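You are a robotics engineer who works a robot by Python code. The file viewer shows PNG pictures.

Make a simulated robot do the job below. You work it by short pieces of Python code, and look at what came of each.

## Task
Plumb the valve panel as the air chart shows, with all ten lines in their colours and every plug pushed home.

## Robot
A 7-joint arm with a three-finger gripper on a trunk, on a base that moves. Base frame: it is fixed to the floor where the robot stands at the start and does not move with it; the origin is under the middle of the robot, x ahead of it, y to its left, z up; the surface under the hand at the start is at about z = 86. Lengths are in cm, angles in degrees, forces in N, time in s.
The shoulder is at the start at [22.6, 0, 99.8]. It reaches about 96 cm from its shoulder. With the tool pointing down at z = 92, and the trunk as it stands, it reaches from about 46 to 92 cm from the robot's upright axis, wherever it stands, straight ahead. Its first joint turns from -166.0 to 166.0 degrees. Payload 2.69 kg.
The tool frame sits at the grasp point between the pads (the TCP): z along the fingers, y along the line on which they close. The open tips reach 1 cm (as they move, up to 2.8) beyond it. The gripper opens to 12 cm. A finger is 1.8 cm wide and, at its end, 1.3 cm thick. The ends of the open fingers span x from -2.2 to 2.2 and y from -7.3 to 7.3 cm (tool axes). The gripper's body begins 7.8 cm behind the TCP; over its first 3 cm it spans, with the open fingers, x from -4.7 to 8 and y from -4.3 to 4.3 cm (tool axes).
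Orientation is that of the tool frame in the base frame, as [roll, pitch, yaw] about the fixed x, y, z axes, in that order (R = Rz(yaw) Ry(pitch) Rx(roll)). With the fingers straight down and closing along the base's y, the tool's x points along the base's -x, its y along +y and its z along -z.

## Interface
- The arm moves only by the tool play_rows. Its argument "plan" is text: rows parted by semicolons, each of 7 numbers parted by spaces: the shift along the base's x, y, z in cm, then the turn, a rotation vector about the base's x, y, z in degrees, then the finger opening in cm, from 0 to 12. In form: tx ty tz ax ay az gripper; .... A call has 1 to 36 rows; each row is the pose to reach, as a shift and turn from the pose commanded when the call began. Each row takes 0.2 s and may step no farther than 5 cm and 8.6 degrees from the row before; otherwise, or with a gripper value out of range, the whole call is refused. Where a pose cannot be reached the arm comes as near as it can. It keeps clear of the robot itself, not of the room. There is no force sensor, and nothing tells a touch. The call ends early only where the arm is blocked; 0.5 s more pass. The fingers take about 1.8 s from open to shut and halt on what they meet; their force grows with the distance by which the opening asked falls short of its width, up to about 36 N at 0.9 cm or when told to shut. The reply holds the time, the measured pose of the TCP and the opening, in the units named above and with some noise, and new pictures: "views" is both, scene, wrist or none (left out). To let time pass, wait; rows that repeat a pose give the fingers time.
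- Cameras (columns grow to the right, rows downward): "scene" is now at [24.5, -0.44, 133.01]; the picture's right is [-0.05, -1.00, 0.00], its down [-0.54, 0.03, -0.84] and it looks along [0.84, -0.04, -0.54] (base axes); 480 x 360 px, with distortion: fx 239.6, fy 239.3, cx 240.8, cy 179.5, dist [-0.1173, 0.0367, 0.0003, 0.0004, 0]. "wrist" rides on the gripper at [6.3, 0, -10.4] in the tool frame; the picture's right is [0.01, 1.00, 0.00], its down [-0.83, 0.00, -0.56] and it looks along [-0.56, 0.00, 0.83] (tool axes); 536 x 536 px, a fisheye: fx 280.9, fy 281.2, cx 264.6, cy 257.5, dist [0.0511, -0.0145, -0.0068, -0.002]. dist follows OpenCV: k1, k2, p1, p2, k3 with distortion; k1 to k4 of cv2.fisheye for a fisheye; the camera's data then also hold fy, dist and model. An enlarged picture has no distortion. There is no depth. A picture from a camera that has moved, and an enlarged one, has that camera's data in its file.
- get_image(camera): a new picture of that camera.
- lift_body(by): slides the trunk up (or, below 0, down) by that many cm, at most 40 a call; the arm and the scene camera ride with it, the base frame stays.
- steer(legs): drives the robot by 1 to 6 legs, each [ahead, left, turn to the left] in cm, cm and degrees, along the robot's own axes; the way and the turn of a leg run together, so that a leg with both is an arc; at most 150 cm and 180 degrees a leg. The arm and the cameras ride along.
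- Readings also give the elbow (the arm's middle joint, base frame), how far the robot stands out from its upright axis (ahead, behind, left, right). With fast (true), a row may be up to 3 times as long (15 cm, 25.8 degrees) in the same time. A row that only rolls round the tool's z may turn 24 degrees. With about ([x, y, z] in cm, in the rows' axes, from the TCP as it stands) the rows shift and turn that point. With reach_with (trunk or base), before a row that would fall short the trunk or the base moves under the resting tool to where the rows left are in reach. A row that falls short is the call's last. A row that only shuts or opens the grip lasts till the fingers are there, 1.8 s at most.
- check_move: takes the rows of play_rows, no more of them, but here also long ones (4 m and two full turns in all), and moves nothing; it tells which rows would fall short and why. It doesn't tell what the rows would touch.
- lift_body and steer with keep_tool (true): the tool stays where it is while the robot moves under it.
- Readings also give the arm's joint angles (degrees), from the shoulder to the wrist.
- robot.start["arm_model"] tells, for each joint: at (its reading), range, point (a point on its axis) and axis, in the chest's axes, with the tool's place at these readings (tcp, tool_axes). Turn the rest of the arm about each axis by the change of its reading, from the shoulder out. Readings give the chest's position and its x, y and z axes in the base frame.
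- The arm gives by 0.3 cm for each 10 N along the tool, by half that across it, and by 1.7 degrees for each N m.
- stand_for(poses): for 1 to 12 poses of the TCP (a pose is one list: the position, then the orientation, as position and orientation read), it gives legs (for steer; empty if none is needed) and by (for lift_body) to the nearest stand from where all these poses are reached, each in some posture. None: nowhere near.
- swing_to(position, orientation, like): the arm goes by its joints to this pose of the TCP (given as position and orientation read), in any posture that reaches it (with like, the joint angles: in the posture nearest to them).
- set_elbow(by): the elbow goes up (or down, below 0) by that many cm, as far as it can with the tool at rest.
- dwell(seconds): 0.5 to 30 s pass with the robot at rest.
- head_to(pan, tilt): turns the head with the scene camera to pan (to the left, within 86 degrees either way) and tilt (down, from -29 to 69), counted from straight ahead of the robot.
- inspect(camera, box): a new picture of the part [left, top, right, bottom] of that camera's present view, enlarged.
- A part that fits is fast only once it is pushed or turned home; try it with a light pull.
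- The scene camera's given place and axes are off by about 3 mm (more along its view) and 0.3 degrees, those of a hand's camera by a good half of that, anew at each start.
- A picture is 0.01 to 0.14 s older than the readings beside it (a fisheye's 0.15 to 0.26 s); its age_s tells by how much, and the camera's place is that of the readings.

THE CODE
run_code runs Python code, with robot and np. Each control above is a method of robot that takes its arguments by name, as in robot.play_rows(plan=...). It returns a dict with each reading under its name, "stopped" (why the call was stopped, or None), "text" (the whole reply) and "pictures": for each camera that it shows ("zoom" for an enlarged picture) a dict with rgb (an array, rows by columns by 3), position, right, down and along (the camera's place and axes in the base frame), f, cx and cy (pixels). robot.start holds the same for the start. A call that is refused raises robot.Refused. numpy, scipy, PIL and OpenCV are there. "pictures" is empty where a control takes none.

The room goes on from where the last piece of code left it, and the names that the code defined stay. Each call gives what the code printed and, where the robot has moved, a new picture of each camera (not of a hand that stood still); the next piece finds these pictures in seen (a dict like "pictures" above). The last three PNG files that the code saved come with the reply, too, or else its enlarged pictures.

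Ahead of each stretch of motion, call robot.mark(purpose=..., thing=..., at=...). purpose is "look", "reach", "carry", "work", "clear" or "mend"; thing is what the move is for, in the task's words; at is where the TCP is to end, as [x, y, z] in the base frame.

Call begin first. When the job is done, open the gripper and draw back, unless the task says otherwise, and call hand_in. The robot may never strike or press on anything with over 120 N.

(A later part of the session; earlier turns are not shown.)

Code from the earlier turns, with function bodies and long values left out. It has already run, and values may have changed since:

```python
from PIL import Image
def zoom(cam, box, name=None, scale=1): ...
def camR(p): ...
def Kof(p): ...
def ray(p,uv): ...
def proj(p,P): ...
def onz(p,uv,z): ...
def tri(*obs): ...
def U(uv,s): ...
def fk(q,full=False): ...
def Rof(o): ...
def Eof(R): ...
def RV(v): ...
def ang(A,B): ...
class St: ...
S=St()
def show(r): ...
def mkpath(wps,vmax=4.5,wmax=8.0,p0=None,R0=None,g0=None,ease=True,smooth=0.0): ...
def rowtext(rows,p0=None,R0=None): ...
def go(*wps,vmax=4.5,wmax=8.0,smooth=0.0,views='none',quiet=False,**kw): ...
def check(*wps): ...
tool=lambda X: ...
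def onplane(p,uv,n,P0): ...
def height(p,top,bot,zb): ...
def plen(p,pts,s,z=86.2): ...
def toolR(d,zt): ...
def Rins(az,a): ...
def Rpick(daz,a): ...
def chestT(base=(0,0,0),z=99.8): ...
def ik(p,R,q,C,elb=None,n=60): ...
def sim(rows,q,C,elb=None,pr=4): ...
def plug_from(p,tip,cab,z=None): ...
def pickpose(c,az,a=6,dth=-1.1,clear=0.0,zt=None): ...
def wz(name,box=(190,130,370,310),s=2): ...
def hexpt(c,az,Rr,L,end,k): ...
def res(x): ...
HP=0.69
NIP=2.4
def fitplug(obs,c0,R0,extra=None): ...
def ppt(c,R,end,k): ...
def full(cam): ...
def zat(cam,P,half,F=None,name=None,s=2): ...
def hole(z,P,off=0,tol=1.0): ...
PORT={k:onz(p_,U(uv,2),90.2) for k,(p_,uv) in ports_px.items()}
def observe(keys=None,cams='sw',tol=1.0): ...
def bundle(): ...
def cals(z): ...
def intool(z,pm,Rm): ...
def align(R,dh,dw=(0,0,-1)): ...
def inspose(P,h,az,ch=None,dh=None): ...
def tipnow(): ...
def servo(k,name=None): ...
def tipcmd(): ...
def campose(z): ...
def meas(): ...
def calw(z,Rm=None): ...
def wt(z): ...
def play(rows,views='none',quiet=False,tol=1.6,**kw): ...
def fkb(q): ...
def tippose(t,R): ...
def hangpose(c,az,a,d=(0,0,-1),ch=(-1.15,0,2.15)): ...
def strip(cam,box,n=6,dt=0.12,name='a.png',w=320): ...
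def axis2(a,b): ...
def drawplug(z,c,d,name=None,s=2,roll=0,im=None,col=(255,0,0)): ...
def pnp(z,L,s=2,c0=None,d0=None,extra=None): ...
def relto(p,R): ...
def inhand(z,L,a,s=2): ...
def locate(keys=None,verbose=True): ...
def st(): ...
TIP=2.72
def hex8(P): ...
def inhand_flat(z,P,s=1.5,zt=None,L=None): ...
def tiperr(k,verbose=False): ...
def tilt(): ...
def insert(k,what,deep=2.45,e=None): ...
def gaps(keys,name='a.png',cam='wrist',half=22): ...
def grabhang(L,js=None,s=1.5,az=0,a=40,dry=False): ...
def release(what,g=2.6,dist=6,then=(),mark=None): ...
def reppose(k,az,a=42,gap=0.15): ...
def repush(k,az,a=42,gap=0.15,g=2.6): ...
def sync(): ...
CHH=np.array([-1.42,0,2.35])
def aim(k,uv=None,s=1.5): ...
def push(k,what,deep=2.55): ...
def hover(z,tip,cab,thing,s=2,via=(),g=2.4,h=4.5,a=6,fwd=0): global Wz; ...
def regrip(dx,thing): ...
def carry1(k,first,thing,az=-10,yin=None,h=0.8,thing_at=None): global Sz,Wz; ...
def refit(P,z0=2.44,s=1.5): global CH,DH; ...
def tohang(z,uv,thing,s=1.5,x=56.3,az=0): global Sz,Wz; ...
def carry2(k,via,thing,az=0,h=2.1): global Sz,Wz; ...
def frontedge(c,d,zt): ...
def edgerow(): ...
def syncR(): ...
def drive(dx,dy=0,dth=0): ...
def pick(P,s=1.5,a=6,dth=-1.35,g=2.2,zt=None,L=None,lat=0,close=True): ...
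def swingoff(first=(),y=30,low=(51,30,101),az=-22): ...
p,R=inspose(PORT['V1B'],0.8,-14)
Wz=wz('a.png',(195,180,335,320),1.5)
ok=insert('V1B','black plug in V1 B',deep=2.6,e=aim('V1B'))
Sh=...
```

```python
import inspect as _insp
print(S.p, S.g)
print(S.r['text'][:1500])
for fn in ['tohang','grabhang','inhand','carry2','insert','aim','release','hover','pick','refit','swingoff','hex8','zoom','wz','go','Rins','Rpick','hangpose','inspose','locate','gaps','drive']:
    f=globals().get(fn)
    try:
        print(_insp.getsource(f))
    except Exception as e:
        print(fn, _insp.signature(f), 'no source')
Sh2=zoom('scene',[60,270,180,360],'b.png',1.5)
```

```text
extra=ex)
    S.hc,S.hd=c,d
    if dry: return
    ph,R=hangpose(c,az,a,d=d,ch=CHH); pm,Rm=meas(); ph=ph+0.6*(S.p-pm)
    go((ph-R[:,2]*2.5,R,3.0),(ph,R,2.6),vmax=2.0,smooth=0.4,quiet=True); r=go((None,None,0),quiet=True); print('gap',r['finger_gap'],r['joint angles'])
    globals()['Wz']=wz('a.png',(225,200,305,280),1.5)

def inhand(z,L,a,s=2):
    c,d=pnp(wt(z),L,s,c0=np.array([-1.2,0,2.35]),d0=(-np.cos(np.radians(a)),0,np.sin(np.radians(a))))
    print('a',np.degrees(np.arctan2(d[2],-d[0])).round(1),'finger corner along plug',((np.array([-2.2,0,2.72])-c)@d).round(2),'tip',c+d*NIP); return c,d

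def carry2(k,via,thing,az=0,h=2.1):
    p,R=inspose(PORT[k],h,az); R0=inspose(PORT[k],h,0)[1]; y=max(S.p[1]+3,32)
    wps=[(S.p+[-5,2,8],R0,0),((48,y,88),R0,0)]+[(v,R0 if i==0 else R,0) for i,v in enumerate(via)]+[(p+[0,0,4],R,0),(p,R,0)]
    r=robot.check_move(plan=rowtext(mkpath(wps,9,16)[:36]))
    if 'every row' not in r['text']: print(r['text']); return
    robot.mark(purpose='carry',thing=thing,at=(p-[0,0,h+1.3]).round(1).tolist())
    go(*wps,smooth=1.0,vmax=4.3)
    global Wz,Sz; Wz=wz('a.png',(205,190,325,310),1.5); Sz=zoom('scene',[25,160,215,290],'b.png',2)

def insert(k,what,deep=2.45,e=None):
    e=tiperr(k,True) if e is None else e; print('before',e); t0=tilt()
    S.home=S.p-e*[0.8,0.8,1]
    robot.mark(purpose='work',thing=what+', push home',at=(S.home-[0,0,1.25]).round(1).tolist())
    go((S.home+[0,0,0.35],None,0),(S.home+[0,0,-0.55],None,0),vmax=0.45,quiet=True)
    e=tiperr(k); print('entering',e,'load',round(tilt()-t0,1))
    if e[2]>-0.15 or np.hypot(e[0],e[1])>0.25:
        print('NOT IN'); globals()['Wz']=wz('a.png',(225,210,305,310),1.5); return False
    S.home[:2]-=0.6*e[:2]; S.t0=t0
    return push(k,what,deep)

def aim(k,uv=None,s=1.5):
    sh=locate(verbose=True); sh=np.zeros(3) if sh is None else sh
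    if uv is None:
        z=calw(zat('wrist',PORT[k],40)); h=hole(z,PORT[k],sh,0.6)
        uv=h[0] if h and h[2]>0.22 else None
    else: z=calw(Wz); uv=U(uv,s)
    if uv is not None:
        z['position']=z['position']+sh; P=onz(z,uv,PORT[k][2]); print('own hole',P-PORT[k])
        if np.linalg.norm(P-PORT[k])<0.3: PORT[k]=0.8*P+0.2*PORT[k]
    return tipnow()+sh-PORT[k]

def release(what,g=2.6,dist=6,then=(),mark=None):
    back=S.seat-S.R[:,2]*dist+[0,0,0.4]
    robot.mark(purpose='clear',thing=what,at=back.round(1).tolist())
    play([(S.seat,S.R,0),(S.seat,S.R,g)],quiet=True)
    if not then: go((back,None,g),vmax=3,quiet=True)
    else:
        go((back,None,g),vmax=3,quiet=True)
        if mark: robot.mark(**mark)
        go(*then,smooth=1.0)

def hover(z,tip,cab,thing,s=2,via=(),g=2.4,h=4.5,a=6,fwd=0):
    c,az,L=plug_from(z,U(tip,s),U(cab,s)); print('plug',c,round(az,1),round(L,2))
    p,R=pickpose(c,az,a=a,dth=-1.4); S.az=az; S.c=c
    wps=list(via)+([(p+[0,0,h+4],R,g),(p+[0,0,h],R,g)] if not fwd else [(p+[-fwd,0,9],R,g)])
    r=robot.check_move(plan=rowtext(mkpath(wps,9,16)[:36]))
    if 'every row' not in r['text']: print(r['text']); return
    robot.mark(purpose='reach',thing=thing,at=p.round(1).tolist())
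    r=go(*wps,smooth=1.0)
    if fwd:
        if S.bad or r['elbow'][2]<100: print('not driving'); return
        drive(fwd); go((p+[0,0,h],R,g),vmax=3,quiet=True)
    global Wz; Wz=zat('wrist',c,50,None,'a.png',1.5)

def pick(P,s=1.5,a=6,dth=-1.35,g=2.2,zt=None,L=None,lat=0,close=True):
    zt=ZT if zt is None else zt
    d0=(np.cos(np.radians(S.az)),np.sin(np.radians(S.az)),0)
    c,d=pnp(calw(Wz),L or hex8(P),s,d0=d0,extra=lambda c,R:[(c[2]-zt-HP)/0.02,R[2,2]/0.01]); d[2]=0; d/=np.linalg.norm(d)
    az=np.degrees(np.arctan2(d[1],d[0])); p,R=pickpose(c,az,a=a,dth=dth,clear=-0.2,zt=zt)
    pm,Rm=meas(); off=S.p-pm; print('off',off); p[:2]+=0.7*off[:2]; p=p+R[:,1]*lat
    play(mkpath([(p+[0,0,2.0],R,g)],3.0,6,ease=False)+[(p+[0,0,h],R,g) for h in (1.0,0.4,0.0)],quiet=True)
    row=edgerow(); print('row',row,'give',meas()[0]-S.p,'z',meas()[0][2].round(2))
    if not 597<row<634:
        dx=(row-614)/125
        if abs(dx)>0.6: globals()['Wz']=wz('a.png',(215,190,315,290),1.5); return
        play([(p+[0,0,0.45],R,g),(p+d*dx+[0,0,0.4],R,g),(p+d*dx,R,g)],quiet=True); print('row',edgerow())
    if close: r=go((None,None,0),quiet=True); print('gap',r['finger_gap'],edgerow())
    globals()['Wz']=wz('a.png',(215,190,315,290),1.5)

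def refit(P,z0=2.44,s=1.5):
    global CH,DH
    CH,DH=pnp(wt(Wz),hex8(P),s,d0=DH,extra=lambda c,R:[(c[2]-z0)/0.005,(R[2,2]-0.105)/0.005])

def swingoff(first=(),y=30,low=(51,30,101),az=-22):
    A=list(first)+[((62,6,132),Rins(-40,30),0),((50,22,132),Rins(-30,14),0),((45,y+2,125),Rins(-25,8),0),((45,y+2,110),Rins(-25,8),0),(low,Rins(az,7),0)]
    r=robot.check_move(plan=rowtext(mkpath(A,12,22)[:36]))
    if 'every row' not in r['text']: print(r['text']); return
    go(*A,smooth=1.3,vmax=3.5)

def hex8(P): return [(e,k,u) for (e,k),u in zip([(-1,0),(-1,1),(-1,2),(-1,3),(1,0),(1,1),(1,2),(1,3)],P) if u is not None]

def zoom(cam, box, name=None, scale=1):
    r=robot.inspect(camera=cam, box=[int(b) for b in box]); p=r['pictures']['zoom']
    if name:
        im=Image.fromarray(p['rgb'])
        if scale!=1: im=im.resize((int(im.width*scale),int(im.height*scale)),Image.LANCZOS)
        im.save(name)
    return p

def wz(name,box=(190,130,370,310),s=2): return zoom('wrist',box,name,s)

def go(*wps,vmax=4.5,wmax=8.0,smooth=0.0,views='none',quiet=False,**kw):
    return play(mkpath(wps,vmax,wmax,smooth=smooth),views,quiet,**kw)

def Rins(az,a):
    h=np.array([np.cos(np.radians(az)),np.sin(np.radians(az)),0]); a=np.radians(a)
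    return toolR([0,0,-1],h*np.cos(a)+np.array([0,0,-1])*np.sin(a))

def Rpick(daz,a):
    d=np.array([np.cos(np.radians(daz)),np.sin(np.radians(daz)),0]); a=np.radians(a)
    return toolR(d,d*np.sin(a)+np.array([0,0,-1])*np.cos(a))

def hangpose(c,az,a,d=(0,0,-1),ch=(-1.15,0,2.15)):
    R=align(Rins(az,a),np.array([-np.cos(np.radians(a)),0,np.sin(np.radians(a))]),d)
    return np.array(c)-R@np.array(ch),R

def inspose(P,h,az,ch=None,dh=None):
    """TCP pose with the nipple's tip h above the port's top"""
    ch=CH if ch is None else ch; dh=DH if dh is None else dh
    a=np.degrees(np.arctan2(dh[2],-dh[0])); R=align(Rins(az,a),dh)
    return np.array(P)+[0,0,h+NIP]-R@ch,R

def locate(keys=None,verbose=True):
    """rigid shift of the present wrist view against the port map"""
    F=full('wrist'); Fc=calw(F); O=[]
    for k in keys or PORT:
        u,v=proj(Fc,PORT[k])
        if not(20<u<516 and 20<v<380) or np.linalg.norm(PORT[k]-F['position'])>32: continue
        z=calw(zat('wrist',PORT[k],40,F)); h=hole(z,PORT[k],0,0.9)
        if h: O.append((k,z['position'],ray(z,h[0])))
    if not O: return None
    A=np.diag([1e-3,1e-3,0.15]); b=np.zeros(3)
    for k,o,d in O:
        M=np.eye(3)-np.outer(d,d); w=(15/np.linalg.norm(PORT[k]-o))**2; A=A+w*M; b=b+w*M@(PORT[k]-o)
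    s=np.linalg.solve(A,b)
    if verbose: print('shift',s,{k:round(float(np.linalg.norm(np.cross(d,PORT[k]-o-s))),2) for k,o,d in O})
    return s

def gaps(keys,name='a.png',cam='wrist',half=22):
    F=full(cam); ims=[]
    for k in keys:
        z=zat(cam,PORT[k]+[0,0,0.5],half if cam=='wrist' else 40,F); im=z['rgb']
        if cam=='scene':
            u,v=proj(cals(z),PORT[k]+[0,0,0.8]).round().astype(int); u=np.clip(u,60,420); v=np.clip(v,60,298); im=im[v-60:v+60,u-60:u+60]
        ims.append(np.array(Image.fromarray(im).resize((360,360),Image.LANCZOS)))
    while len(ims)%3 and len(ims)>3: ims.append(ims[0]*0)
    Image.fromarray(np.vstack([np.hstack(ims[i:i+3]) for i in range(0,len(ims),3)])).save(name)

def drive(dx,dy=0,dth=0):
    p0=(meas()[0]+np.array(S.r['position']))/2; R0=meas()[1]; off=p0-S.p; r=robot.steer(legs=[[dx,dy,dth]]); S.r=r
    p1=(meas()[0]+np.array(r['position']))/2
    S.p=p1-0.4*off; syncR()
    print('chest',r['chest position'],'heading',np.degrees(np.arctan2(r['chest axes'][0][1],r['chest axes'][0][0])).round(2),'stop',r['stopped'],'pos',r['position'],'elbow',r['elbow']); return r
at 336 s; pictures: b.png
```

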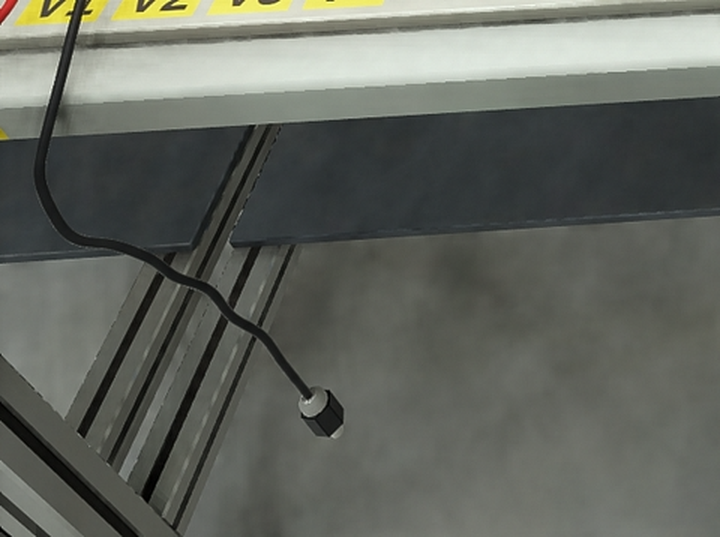

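```python
print(S.p,S.g)
print({k:Sh[k] for k in Sh if k!='rgb'}); print({k:Sh2[k] for k in Sh2 if k!='rgb'})
F=robot.get_image(camera='scene')['pictures']['scene']; Image.fromarray(F['rgb']).resize((1200,900),Image.LANCZOS).save('a.png')
Sh3=zoom('scene',[60,270,180,360],'b.png',1.5)
Image.fromarray(Sh['rgb']).resize((720,537)).save('c.png')
```

```text
[56.92 42.12 94.97] 2.3
{'position': array([ 24.6 ,  -0.36, 132.92]), 'right': array([-0.04, -1.  ,  0.  ]), 'down': array([-0.54,  0.02, -0.84]), 'along': array([ 0.84, -0.04, -0.54]), 'f': 809.1, 'cx': 718.3, 'cy': -314.4, 'age_s': 0.043}
{'position': array([ 24.6 ,  -0.36, 132.92]), 'right': array([-0.04, -1.  ,  0.  ]), 'down': array([-0.54,  0.02, -0.84]), 'along': array([ 0.84, -0.04, -0.54]), 'f': 808.5, 'cx': 681.3, 'cy': -313.2, 'age_s': 0.043}
at 336 s; pictures: a.png, b.png, c.png
```

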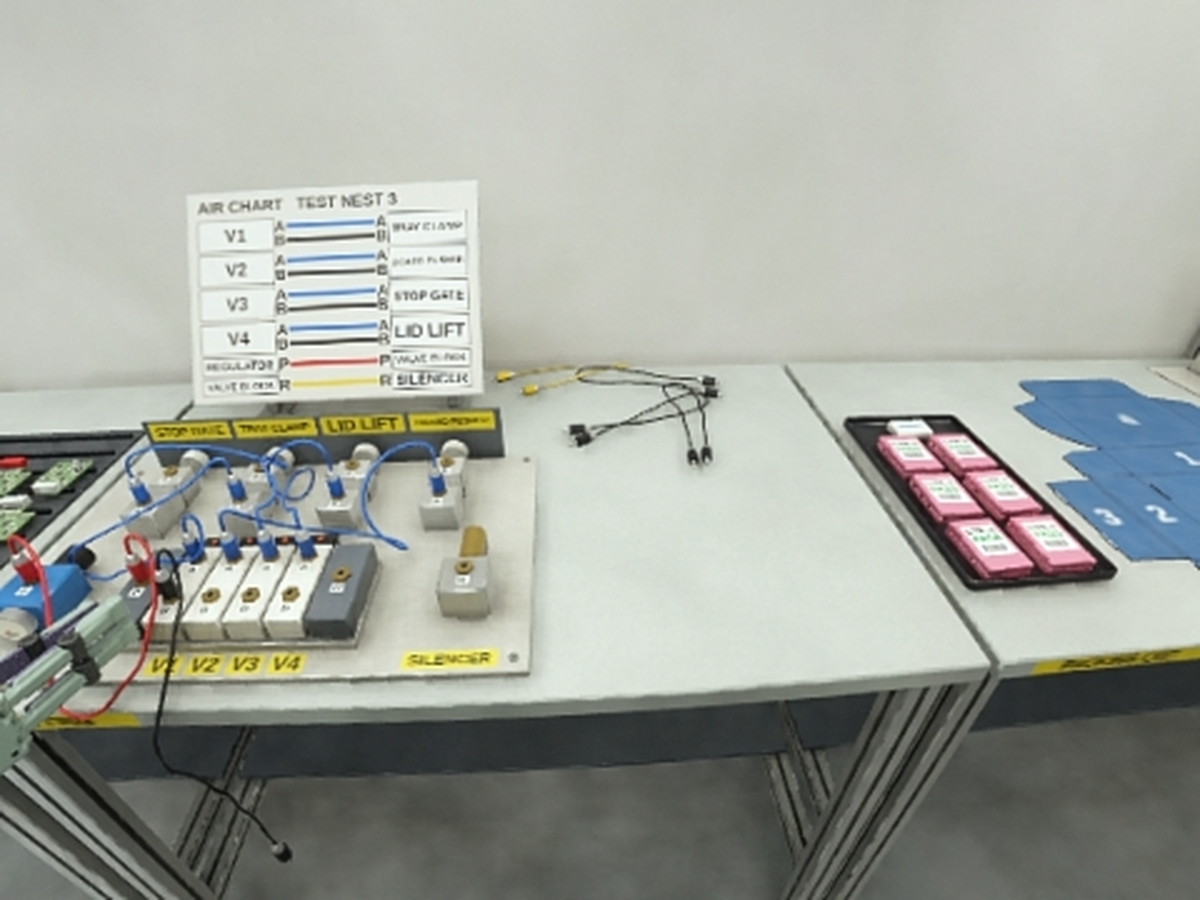

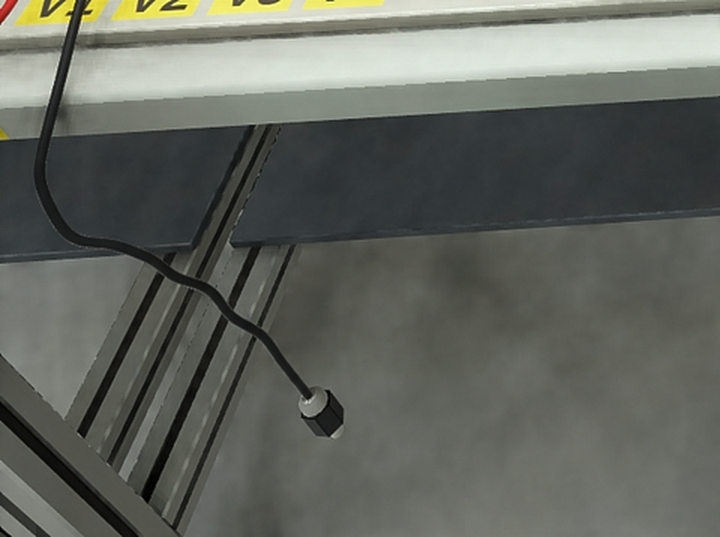

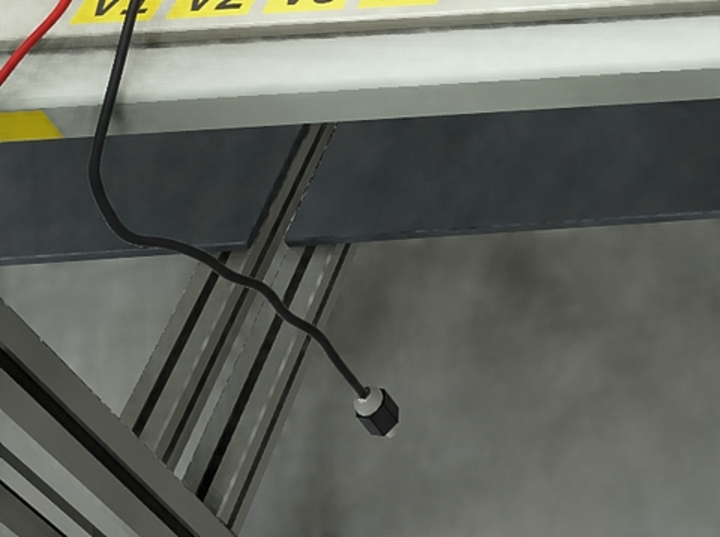

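```python
tohang(Sh,(379,413),'black line, hanging plug',az=0)
```

```text
guess [56.3  37.37 55.12]
t 338.1 pos [50.9, 37.19, 61.51] ori [179.7, -50.1, -0.1] gap 4.52 
 q [-92.9, 2.1, 18.9, 114.4, 131.3, 95.7, 60.0] elb [23.75, 4.59, 63.77] base [0.55, -0.11, 0.3] chest [12.69, -0.02, 99.69] stop None
 err [ 0.08 -0.18 -0.06] 0.39
at 338 s; pictures: scene, wrist, a.png, b.png
```

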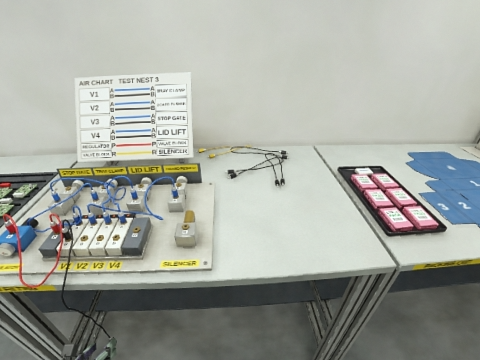

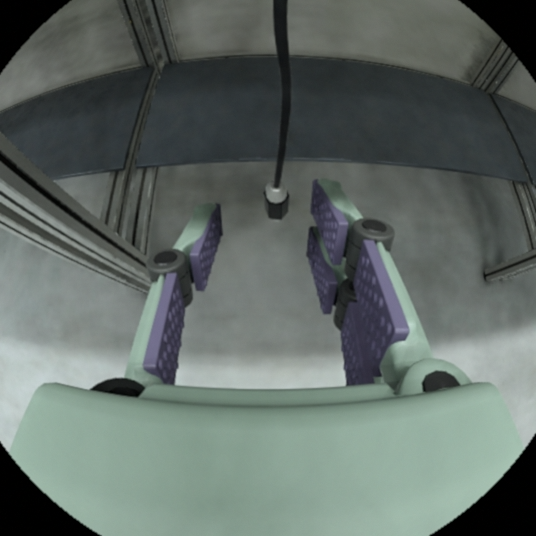

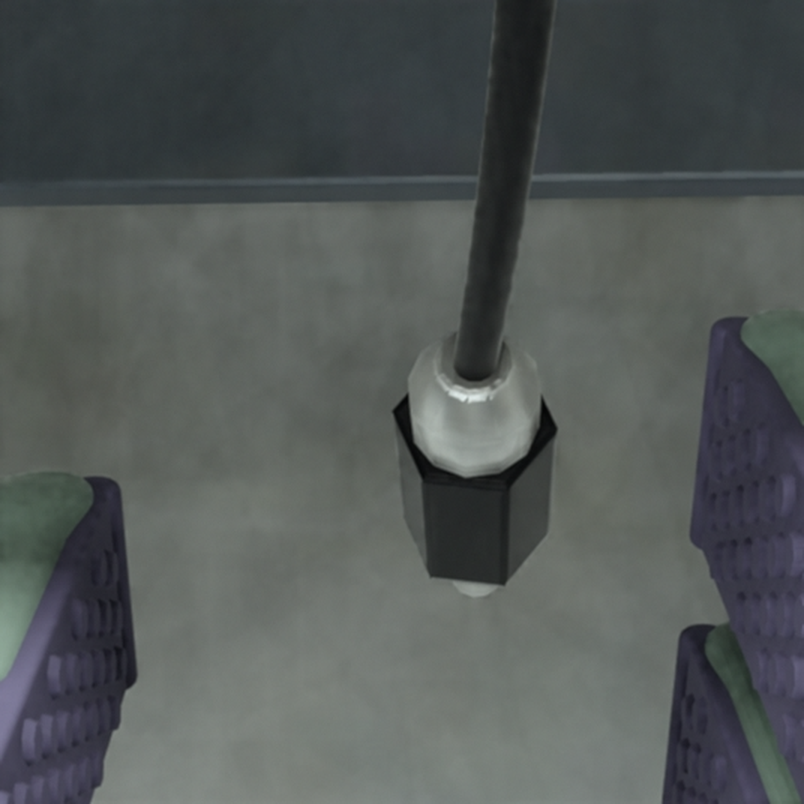

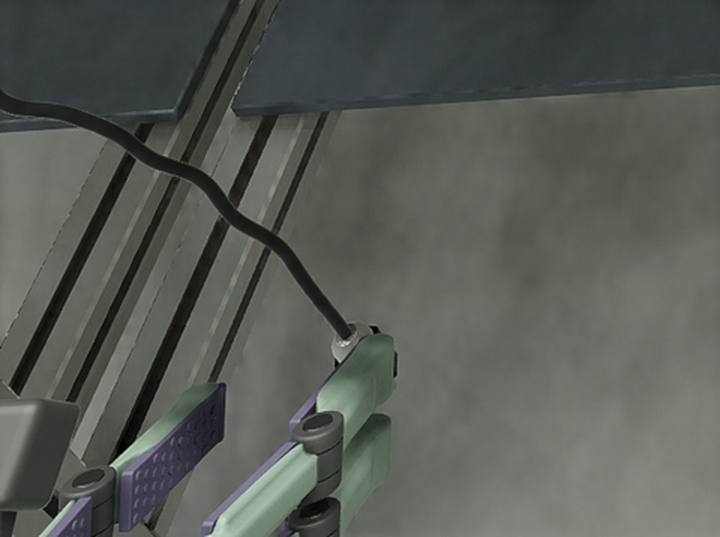

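```python
grabhang(hex8([(392,411),(422,482),(509,487),(557,431),(404,520),(429,576),(505,584),(549,533)])+[(-2.15,None,(478,362))],(347,335),az=0)
```

```text
fit [55.51 36.41 56.44] axis [-0.021, -0.044, -0.999] res 2.3 sd [0.06 0.01 0.11 0.24 0.35 0.48]
fit [55.46 36.42 56.54] axis [-0.018, -0.044, -0.999] res 2.4 sd [0.05 0.01 0.1  0.24 0.33 0.47]
gap 1.56 [-89.4, 3.0, 21.1, 110.3, 133.5, 91.4, 56.9]
at 340 s; pictures: scene, wrist, a.png
```

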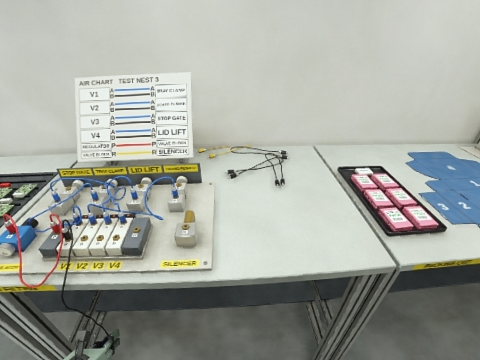

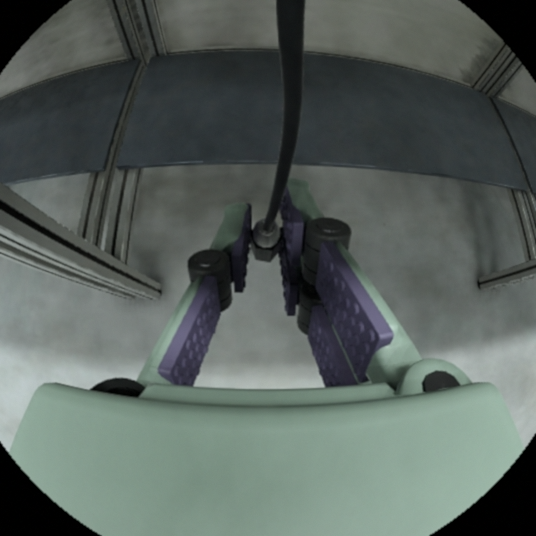

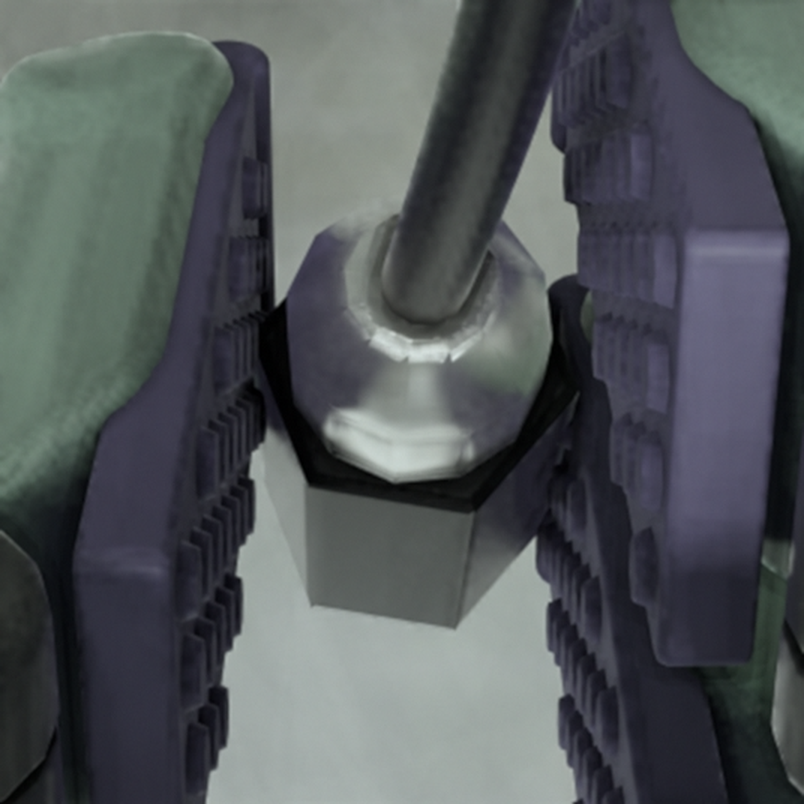

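```python
CH,DH=inhand(Wz,hex8([(257,350),(308,486),(474,512),(581,394),None,(311,604),(456,629),None])+[(-2.15,None,(424,277))],40,1.5)
Sz=zoom('scene',[40,160,190,270],'b.png',2)
z=zat('scene',PORT['TC_B'],40,None,'c.png',2); print(proj(cals(z),PORT['TC_B'])*2)
```

```text
fit [-1.28  0.03  2.28] axis [-0.768, -0.026, 0.64] res 6.5 sd [0.03 0.   0.05 0.3  0.21 0.17]
a 39.8 finger corner along plug 0.99 tip [-3.13 -0.03  3.81]
[491.   362.24]
at 340 s; pictures: b.png, c.png
```

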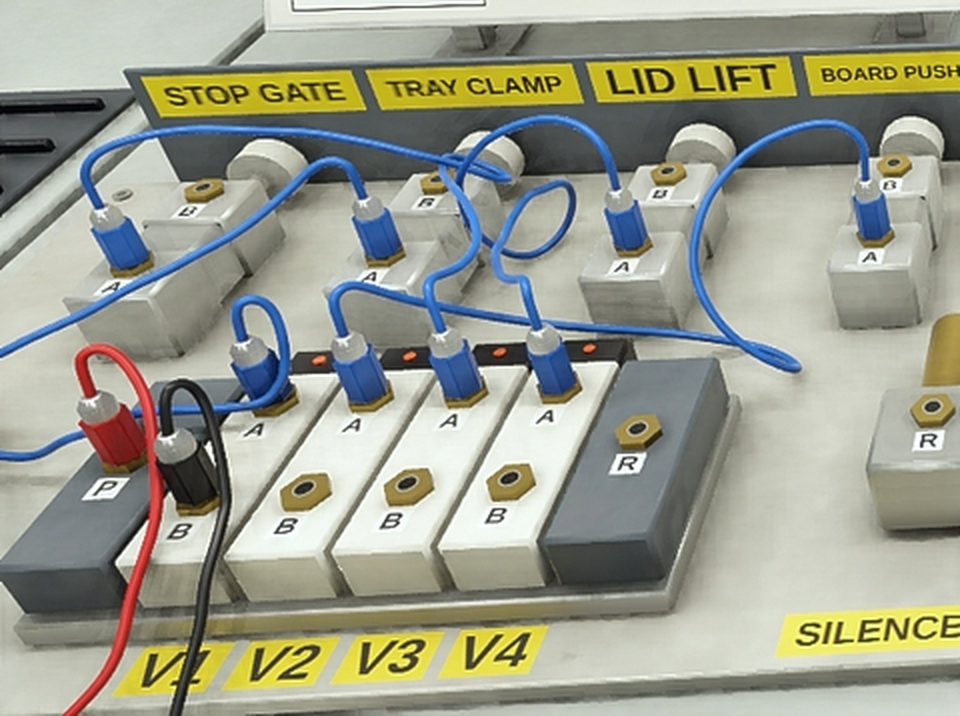

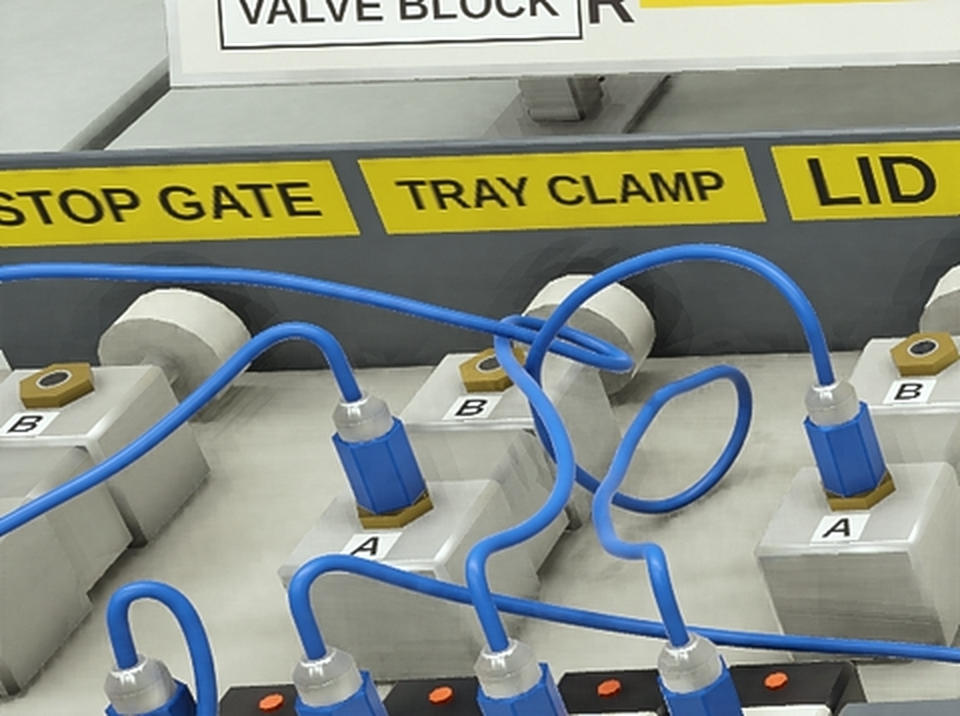

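```python
print(PORT['TC_A'],PORT['SG_A'],PORT['LL_A'],PORT['BP_A'])
carry2('TC_B',[(52,34,106),(68,40,122),(85,41,124)],'black line to TRAY CLAMP B',az=0,h=9)
F=robot.get_image(camera='wrist')['pictures']['wrist']
Wz=wz('a.png',(165,130,365,330),1.5); print(proj(calw(Wz),PORT['TC_B'])*1.5)
```

```text
[80.66 40.36 91.25] [80.51 52.36 91.25] [80.79 28.37 91.25] [81.03 16.41 91.25]
t 346.2 pos [85.93, 40.56, 105.13] ori [177.7, -50.2, 1.9] gap 1.56 
 q [-68.0, 87.8, 50.2, 66.2, 102.5, 75.2, 7.1] elb [38.69, 32.44, 100.71] base [0.55, -0.11, 0.3] chest [12.73, -0.1, 99.77] stop None
 err [ 0.01 -0.02  0.04] 0.14
[382.41 622.  ]
at 346 s; pictures: scene, wrist, b.png, a.png
```

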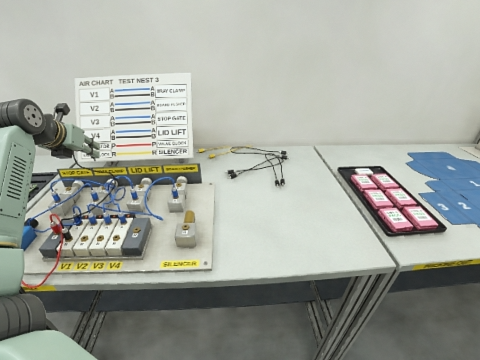

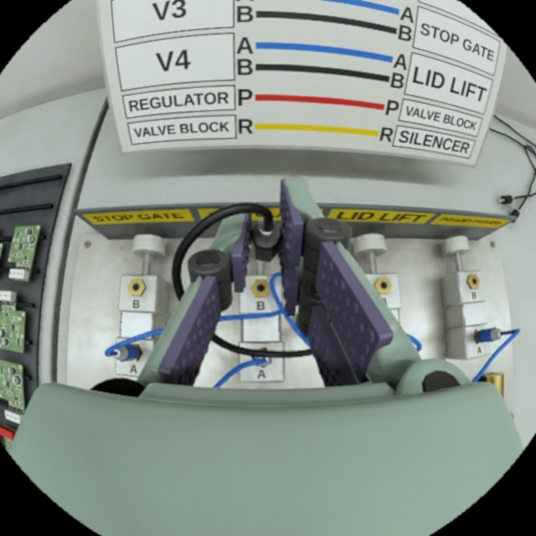

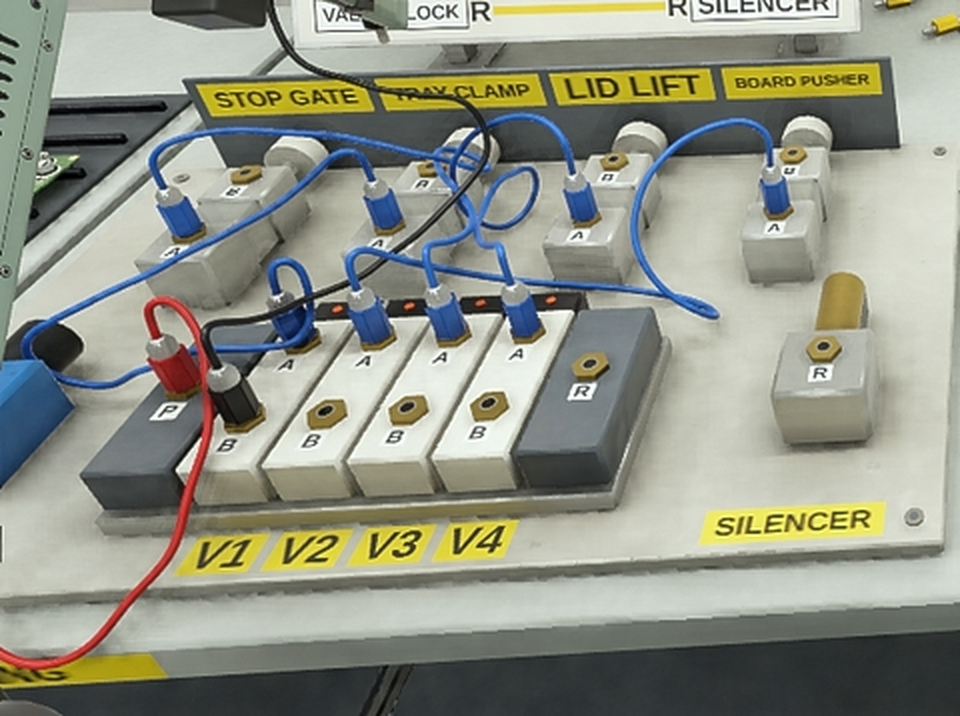

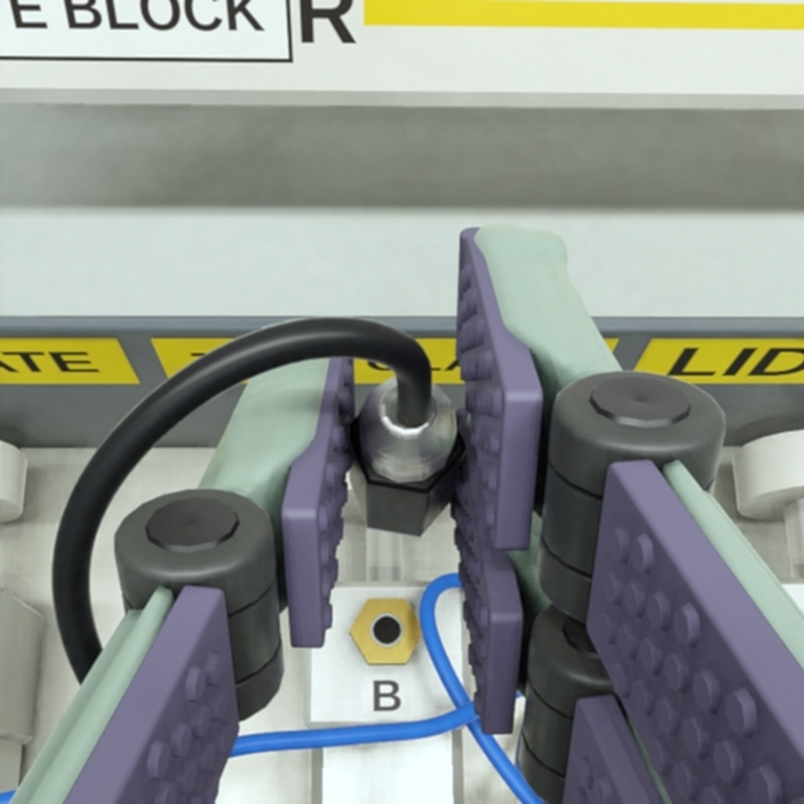

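```python
p,R=inspose(PORT['TC_B'],2.1,0)
go((p+[0,0.6,3.0],R,0),(p,R,0),smooth=0.6,vmax=2.6)
Wz=wz('a.png',(205,190,325,310),1.5); print(proj(calw(Wz),PORT['TC_B'])*1.5); Sz=zat('scene',PORT['TC_B'],40,None,'b.png',2)
```

```text
t 347.3 pos [85.87, 40.47, 98.12] ori [177.7, -50.2, 1.9] gap 1.56 
 q [-70.9, 80.6, 53.4, 72.5, 105.3, 71.1, 6.5] elb [36.68, 32.89, 96.02] base [0.55, -0.11, 0.3] chest [12.73, -0.1, 99.77] stop None
 err [-0.05 -0.11 -0.07] 0.14
[384.47 499.1 ]
at 347 s; pictures: scene, wrist, a.png, b.png
```

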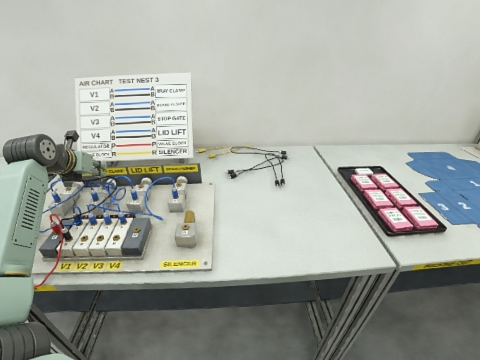

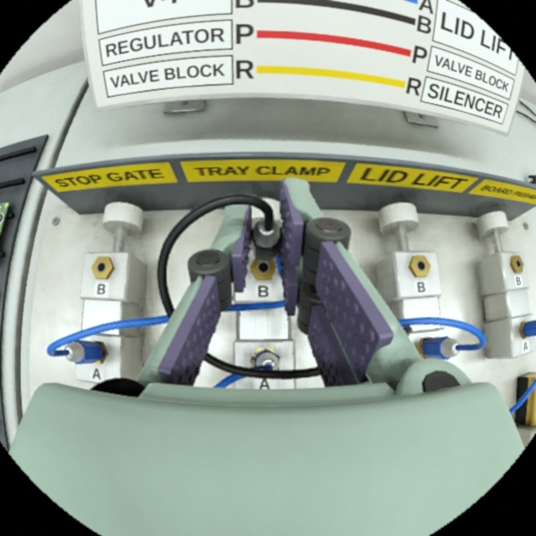

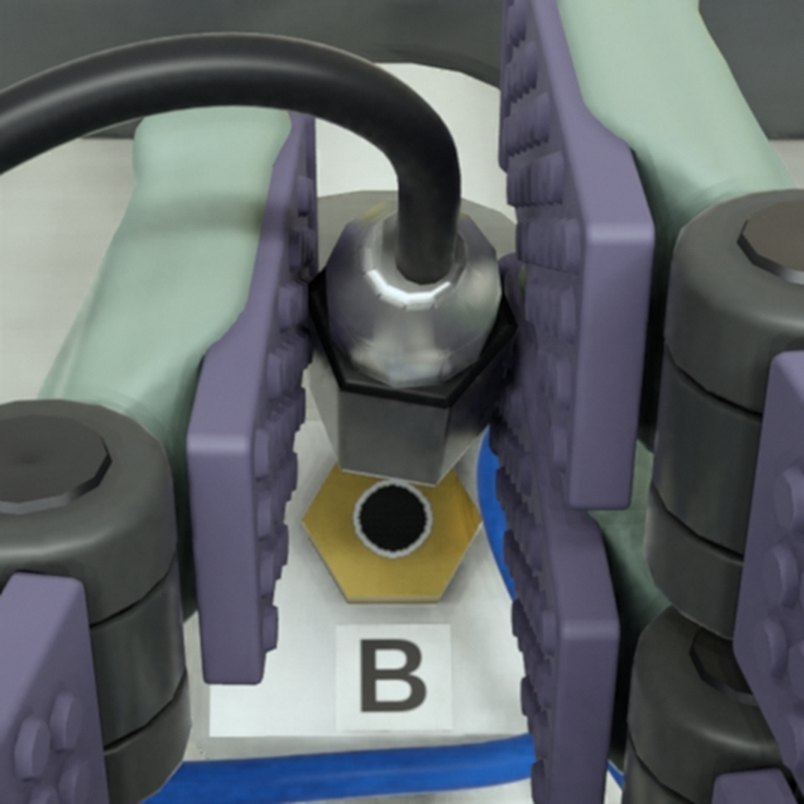

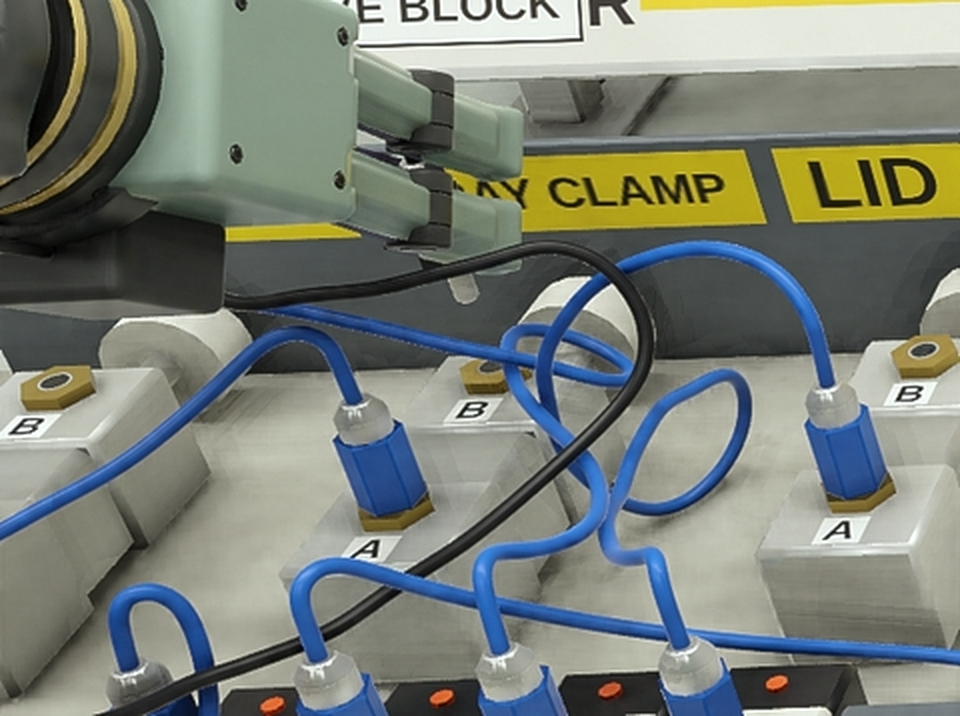

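```python
ok=insert('TC_B','black plug in TRAY CLAMP B',deep=2.55,e=aim('TC_B',(392,518)))
Sz=zat('scene',PORT['TC_B'],40,None,'b.png',2)
```

```text
shift [0.14 0.07 0.17] {'SG_B': 0.06, 'LL_B': 0.06}
own hole [-0.02 -0.01  0.  ]
before [ 0.12 -0.01  2.25]
entering [ 0.04 -0.05 -0.39] load 3.1
pushed [ 0.05 -0.06 -1.27] load 19.2 give [-0.11 -0.14  1.43]
pulled [ 0.03 -0.07 -1.28] load -4.9 give [ 0.14 -0.16 -0.3 ] gap 1.56
HOLDS
at 352 s; pictures: scene, wrist, a.png, b.png
```

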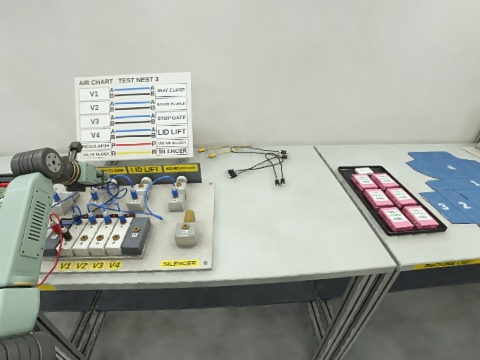

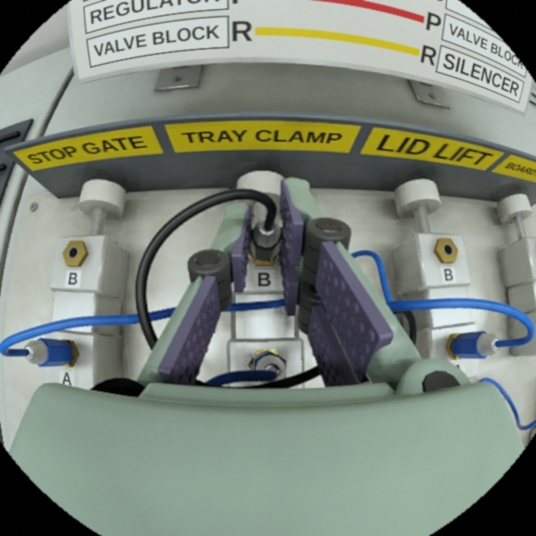

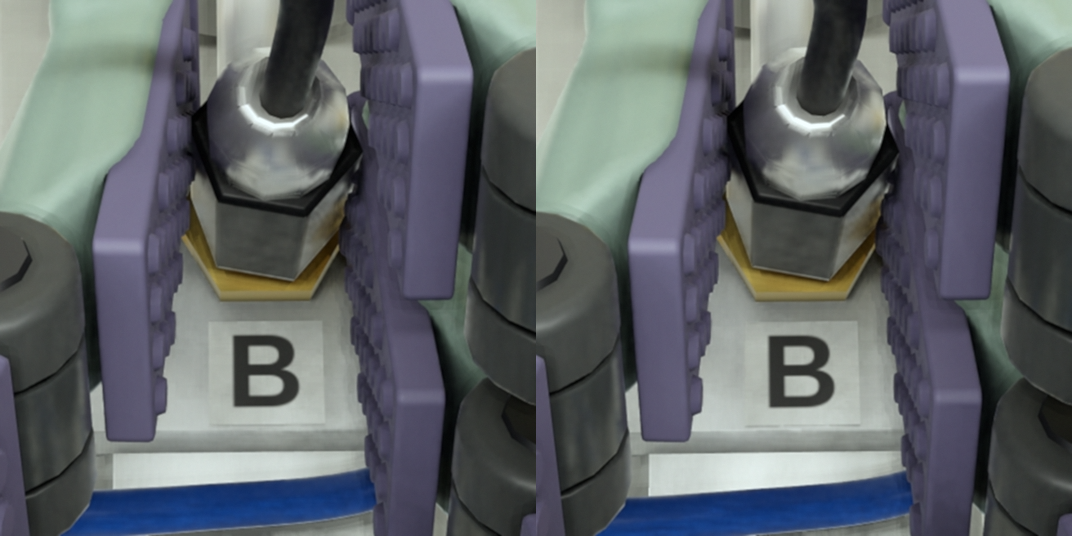

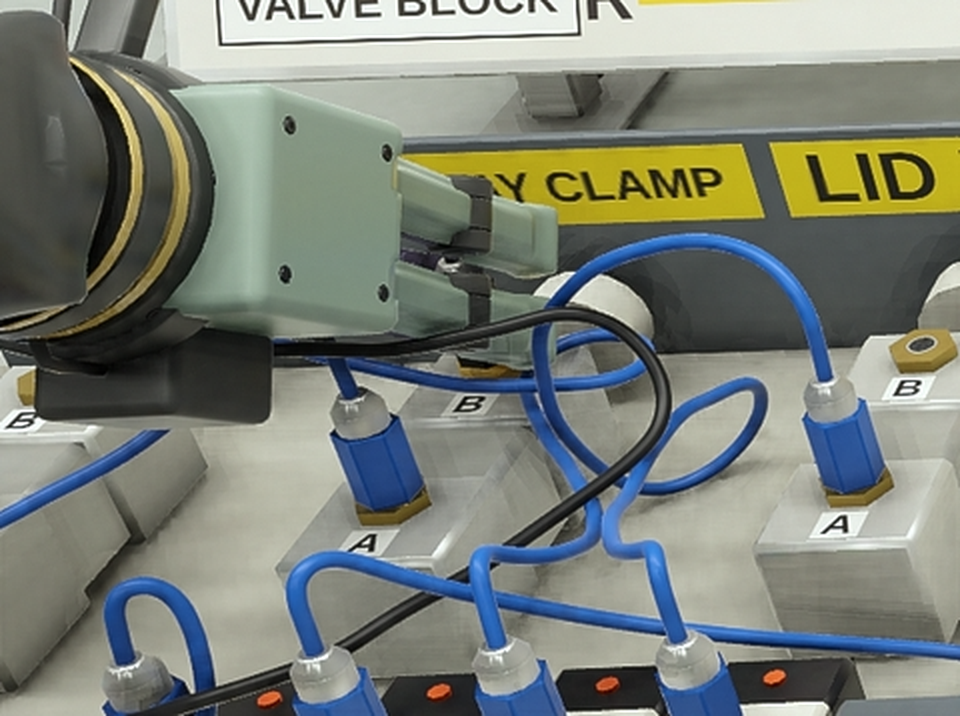

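```python
L2=zoom('scene',[215,135,305,200],'b.png',2.5)
L3=zoom('scene',[255,160,300,195],'c.png',2)
L4=zoom('scene',[215,158,260,192],'a.png',2)
```

```text
at 352 s; pictures: b.png, c.png, a.png
```

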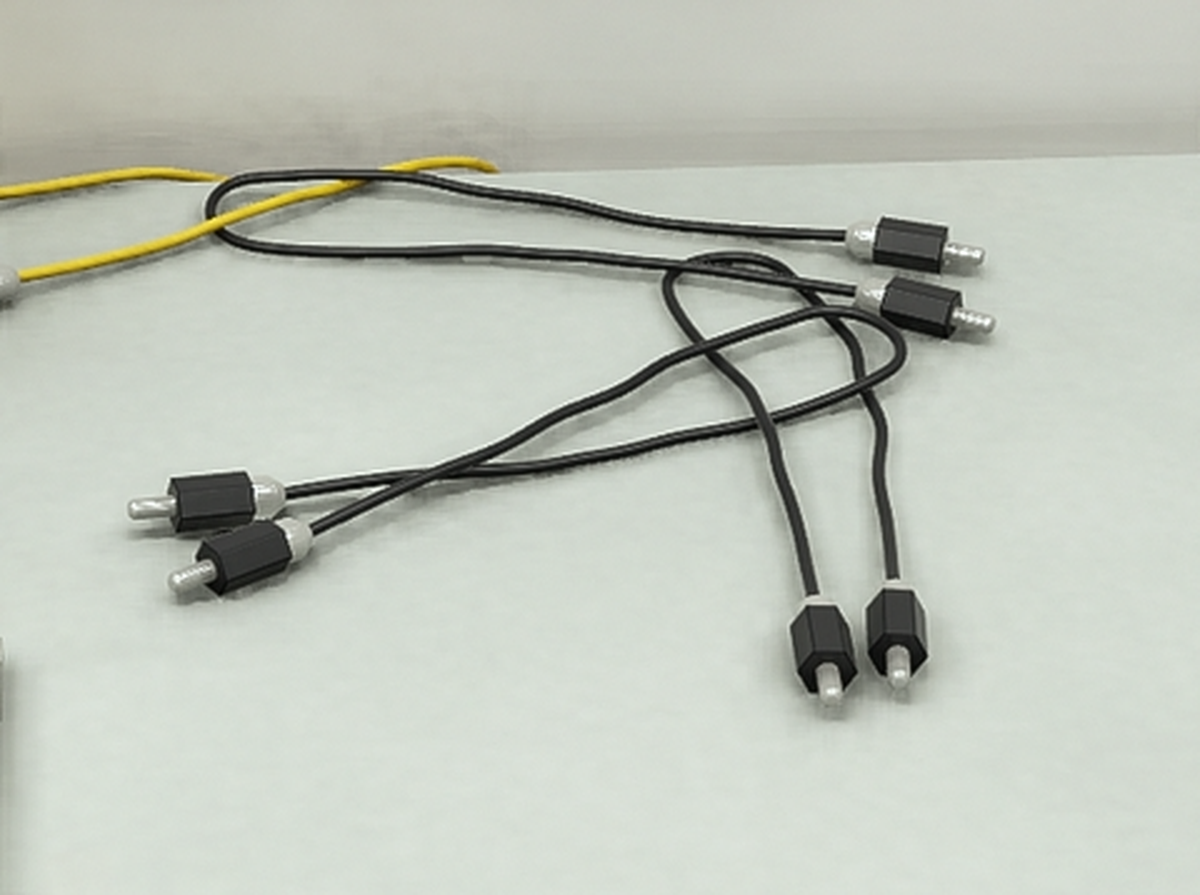

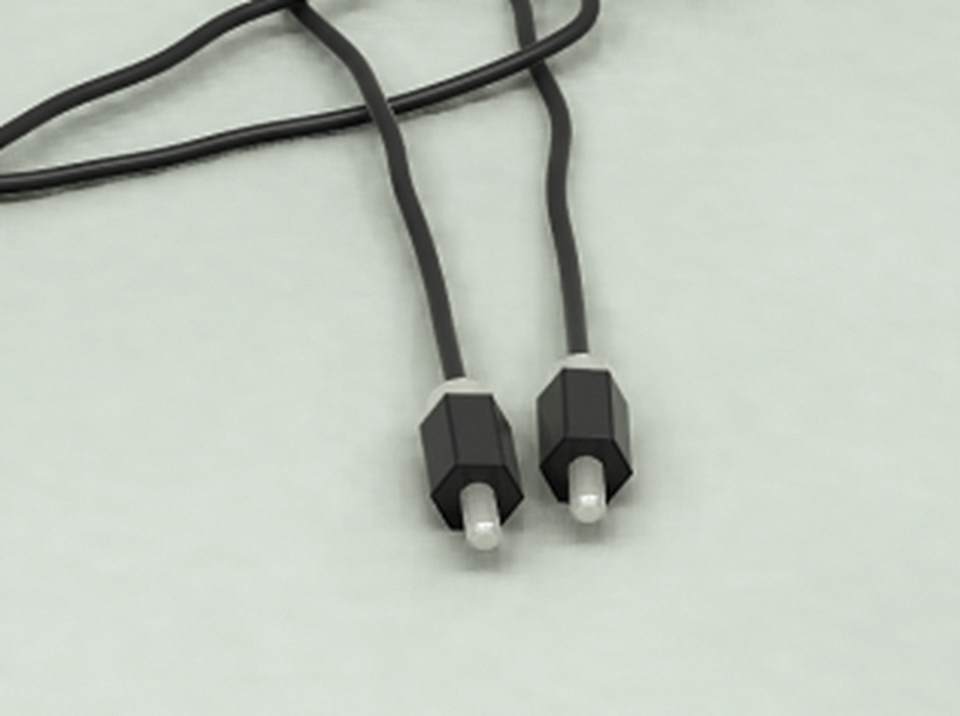

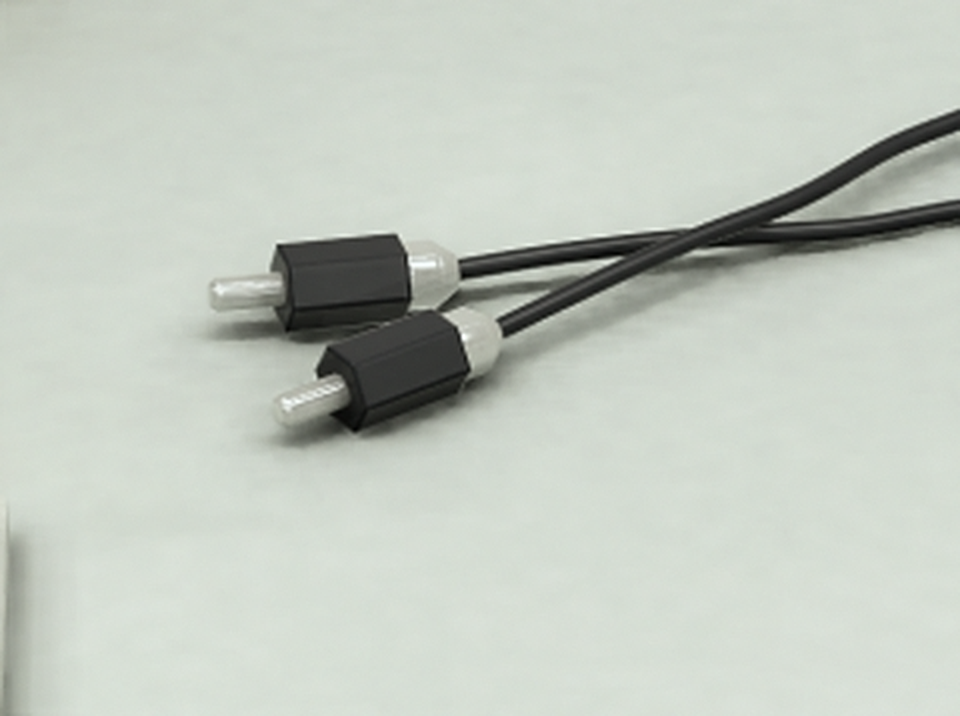

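```python
zc=cals(L2)
PL={'m1':((128,509),(285,491)),'m2':((170,583),(311,532)),'f1':((832,698),(814,604)),'f2':((899,680),(893,588)),'b1':((985,257),(847,236)),'b2':((995,324),(858,293))}
for k,(t,c) in PL.items():
    cc,az,L=plug_from(zc,U(t,2.5),U(c,2.5)); print(k,cc,round(az,1),round(L,2))
for uv in [(207,212),(730,257),(903,350),(500,168),(220,178)]:
    print(uv,onz(zc,U(uv,2.5),86.3))
print(TIP,HP,NIP,CHH)
```

```text
m1 [101.33   0.13  86.69] 99.7 4.5
m2 [98.26 -0.77 86.69] 121.8 4.6
f1 [ 92.94 -15.85  86.69] 176.1 4.41
f2 [ 93.64 -17.92  86.69] 170.9 4.41
b1 [116.03 -22.93  86.69] -112.5 4.5
b2 [111.76 -22.4   86.69] -120.6 4.47
(207, 212) [120.53  -0.08  86.3 ]
(730, 257) [116.35 -16.99  86.3 ]
(903, 350) [109.8  -21.35  86.3 ]
(500, 168) [123.43 -10.14  86.3 ]
(220, 178) [123.13  -0.56  86.3 ]
2.72 0.69 2.4 [-1.42  0.    2.35]
at 352 s; pictures: none, as the robot has not moved
```

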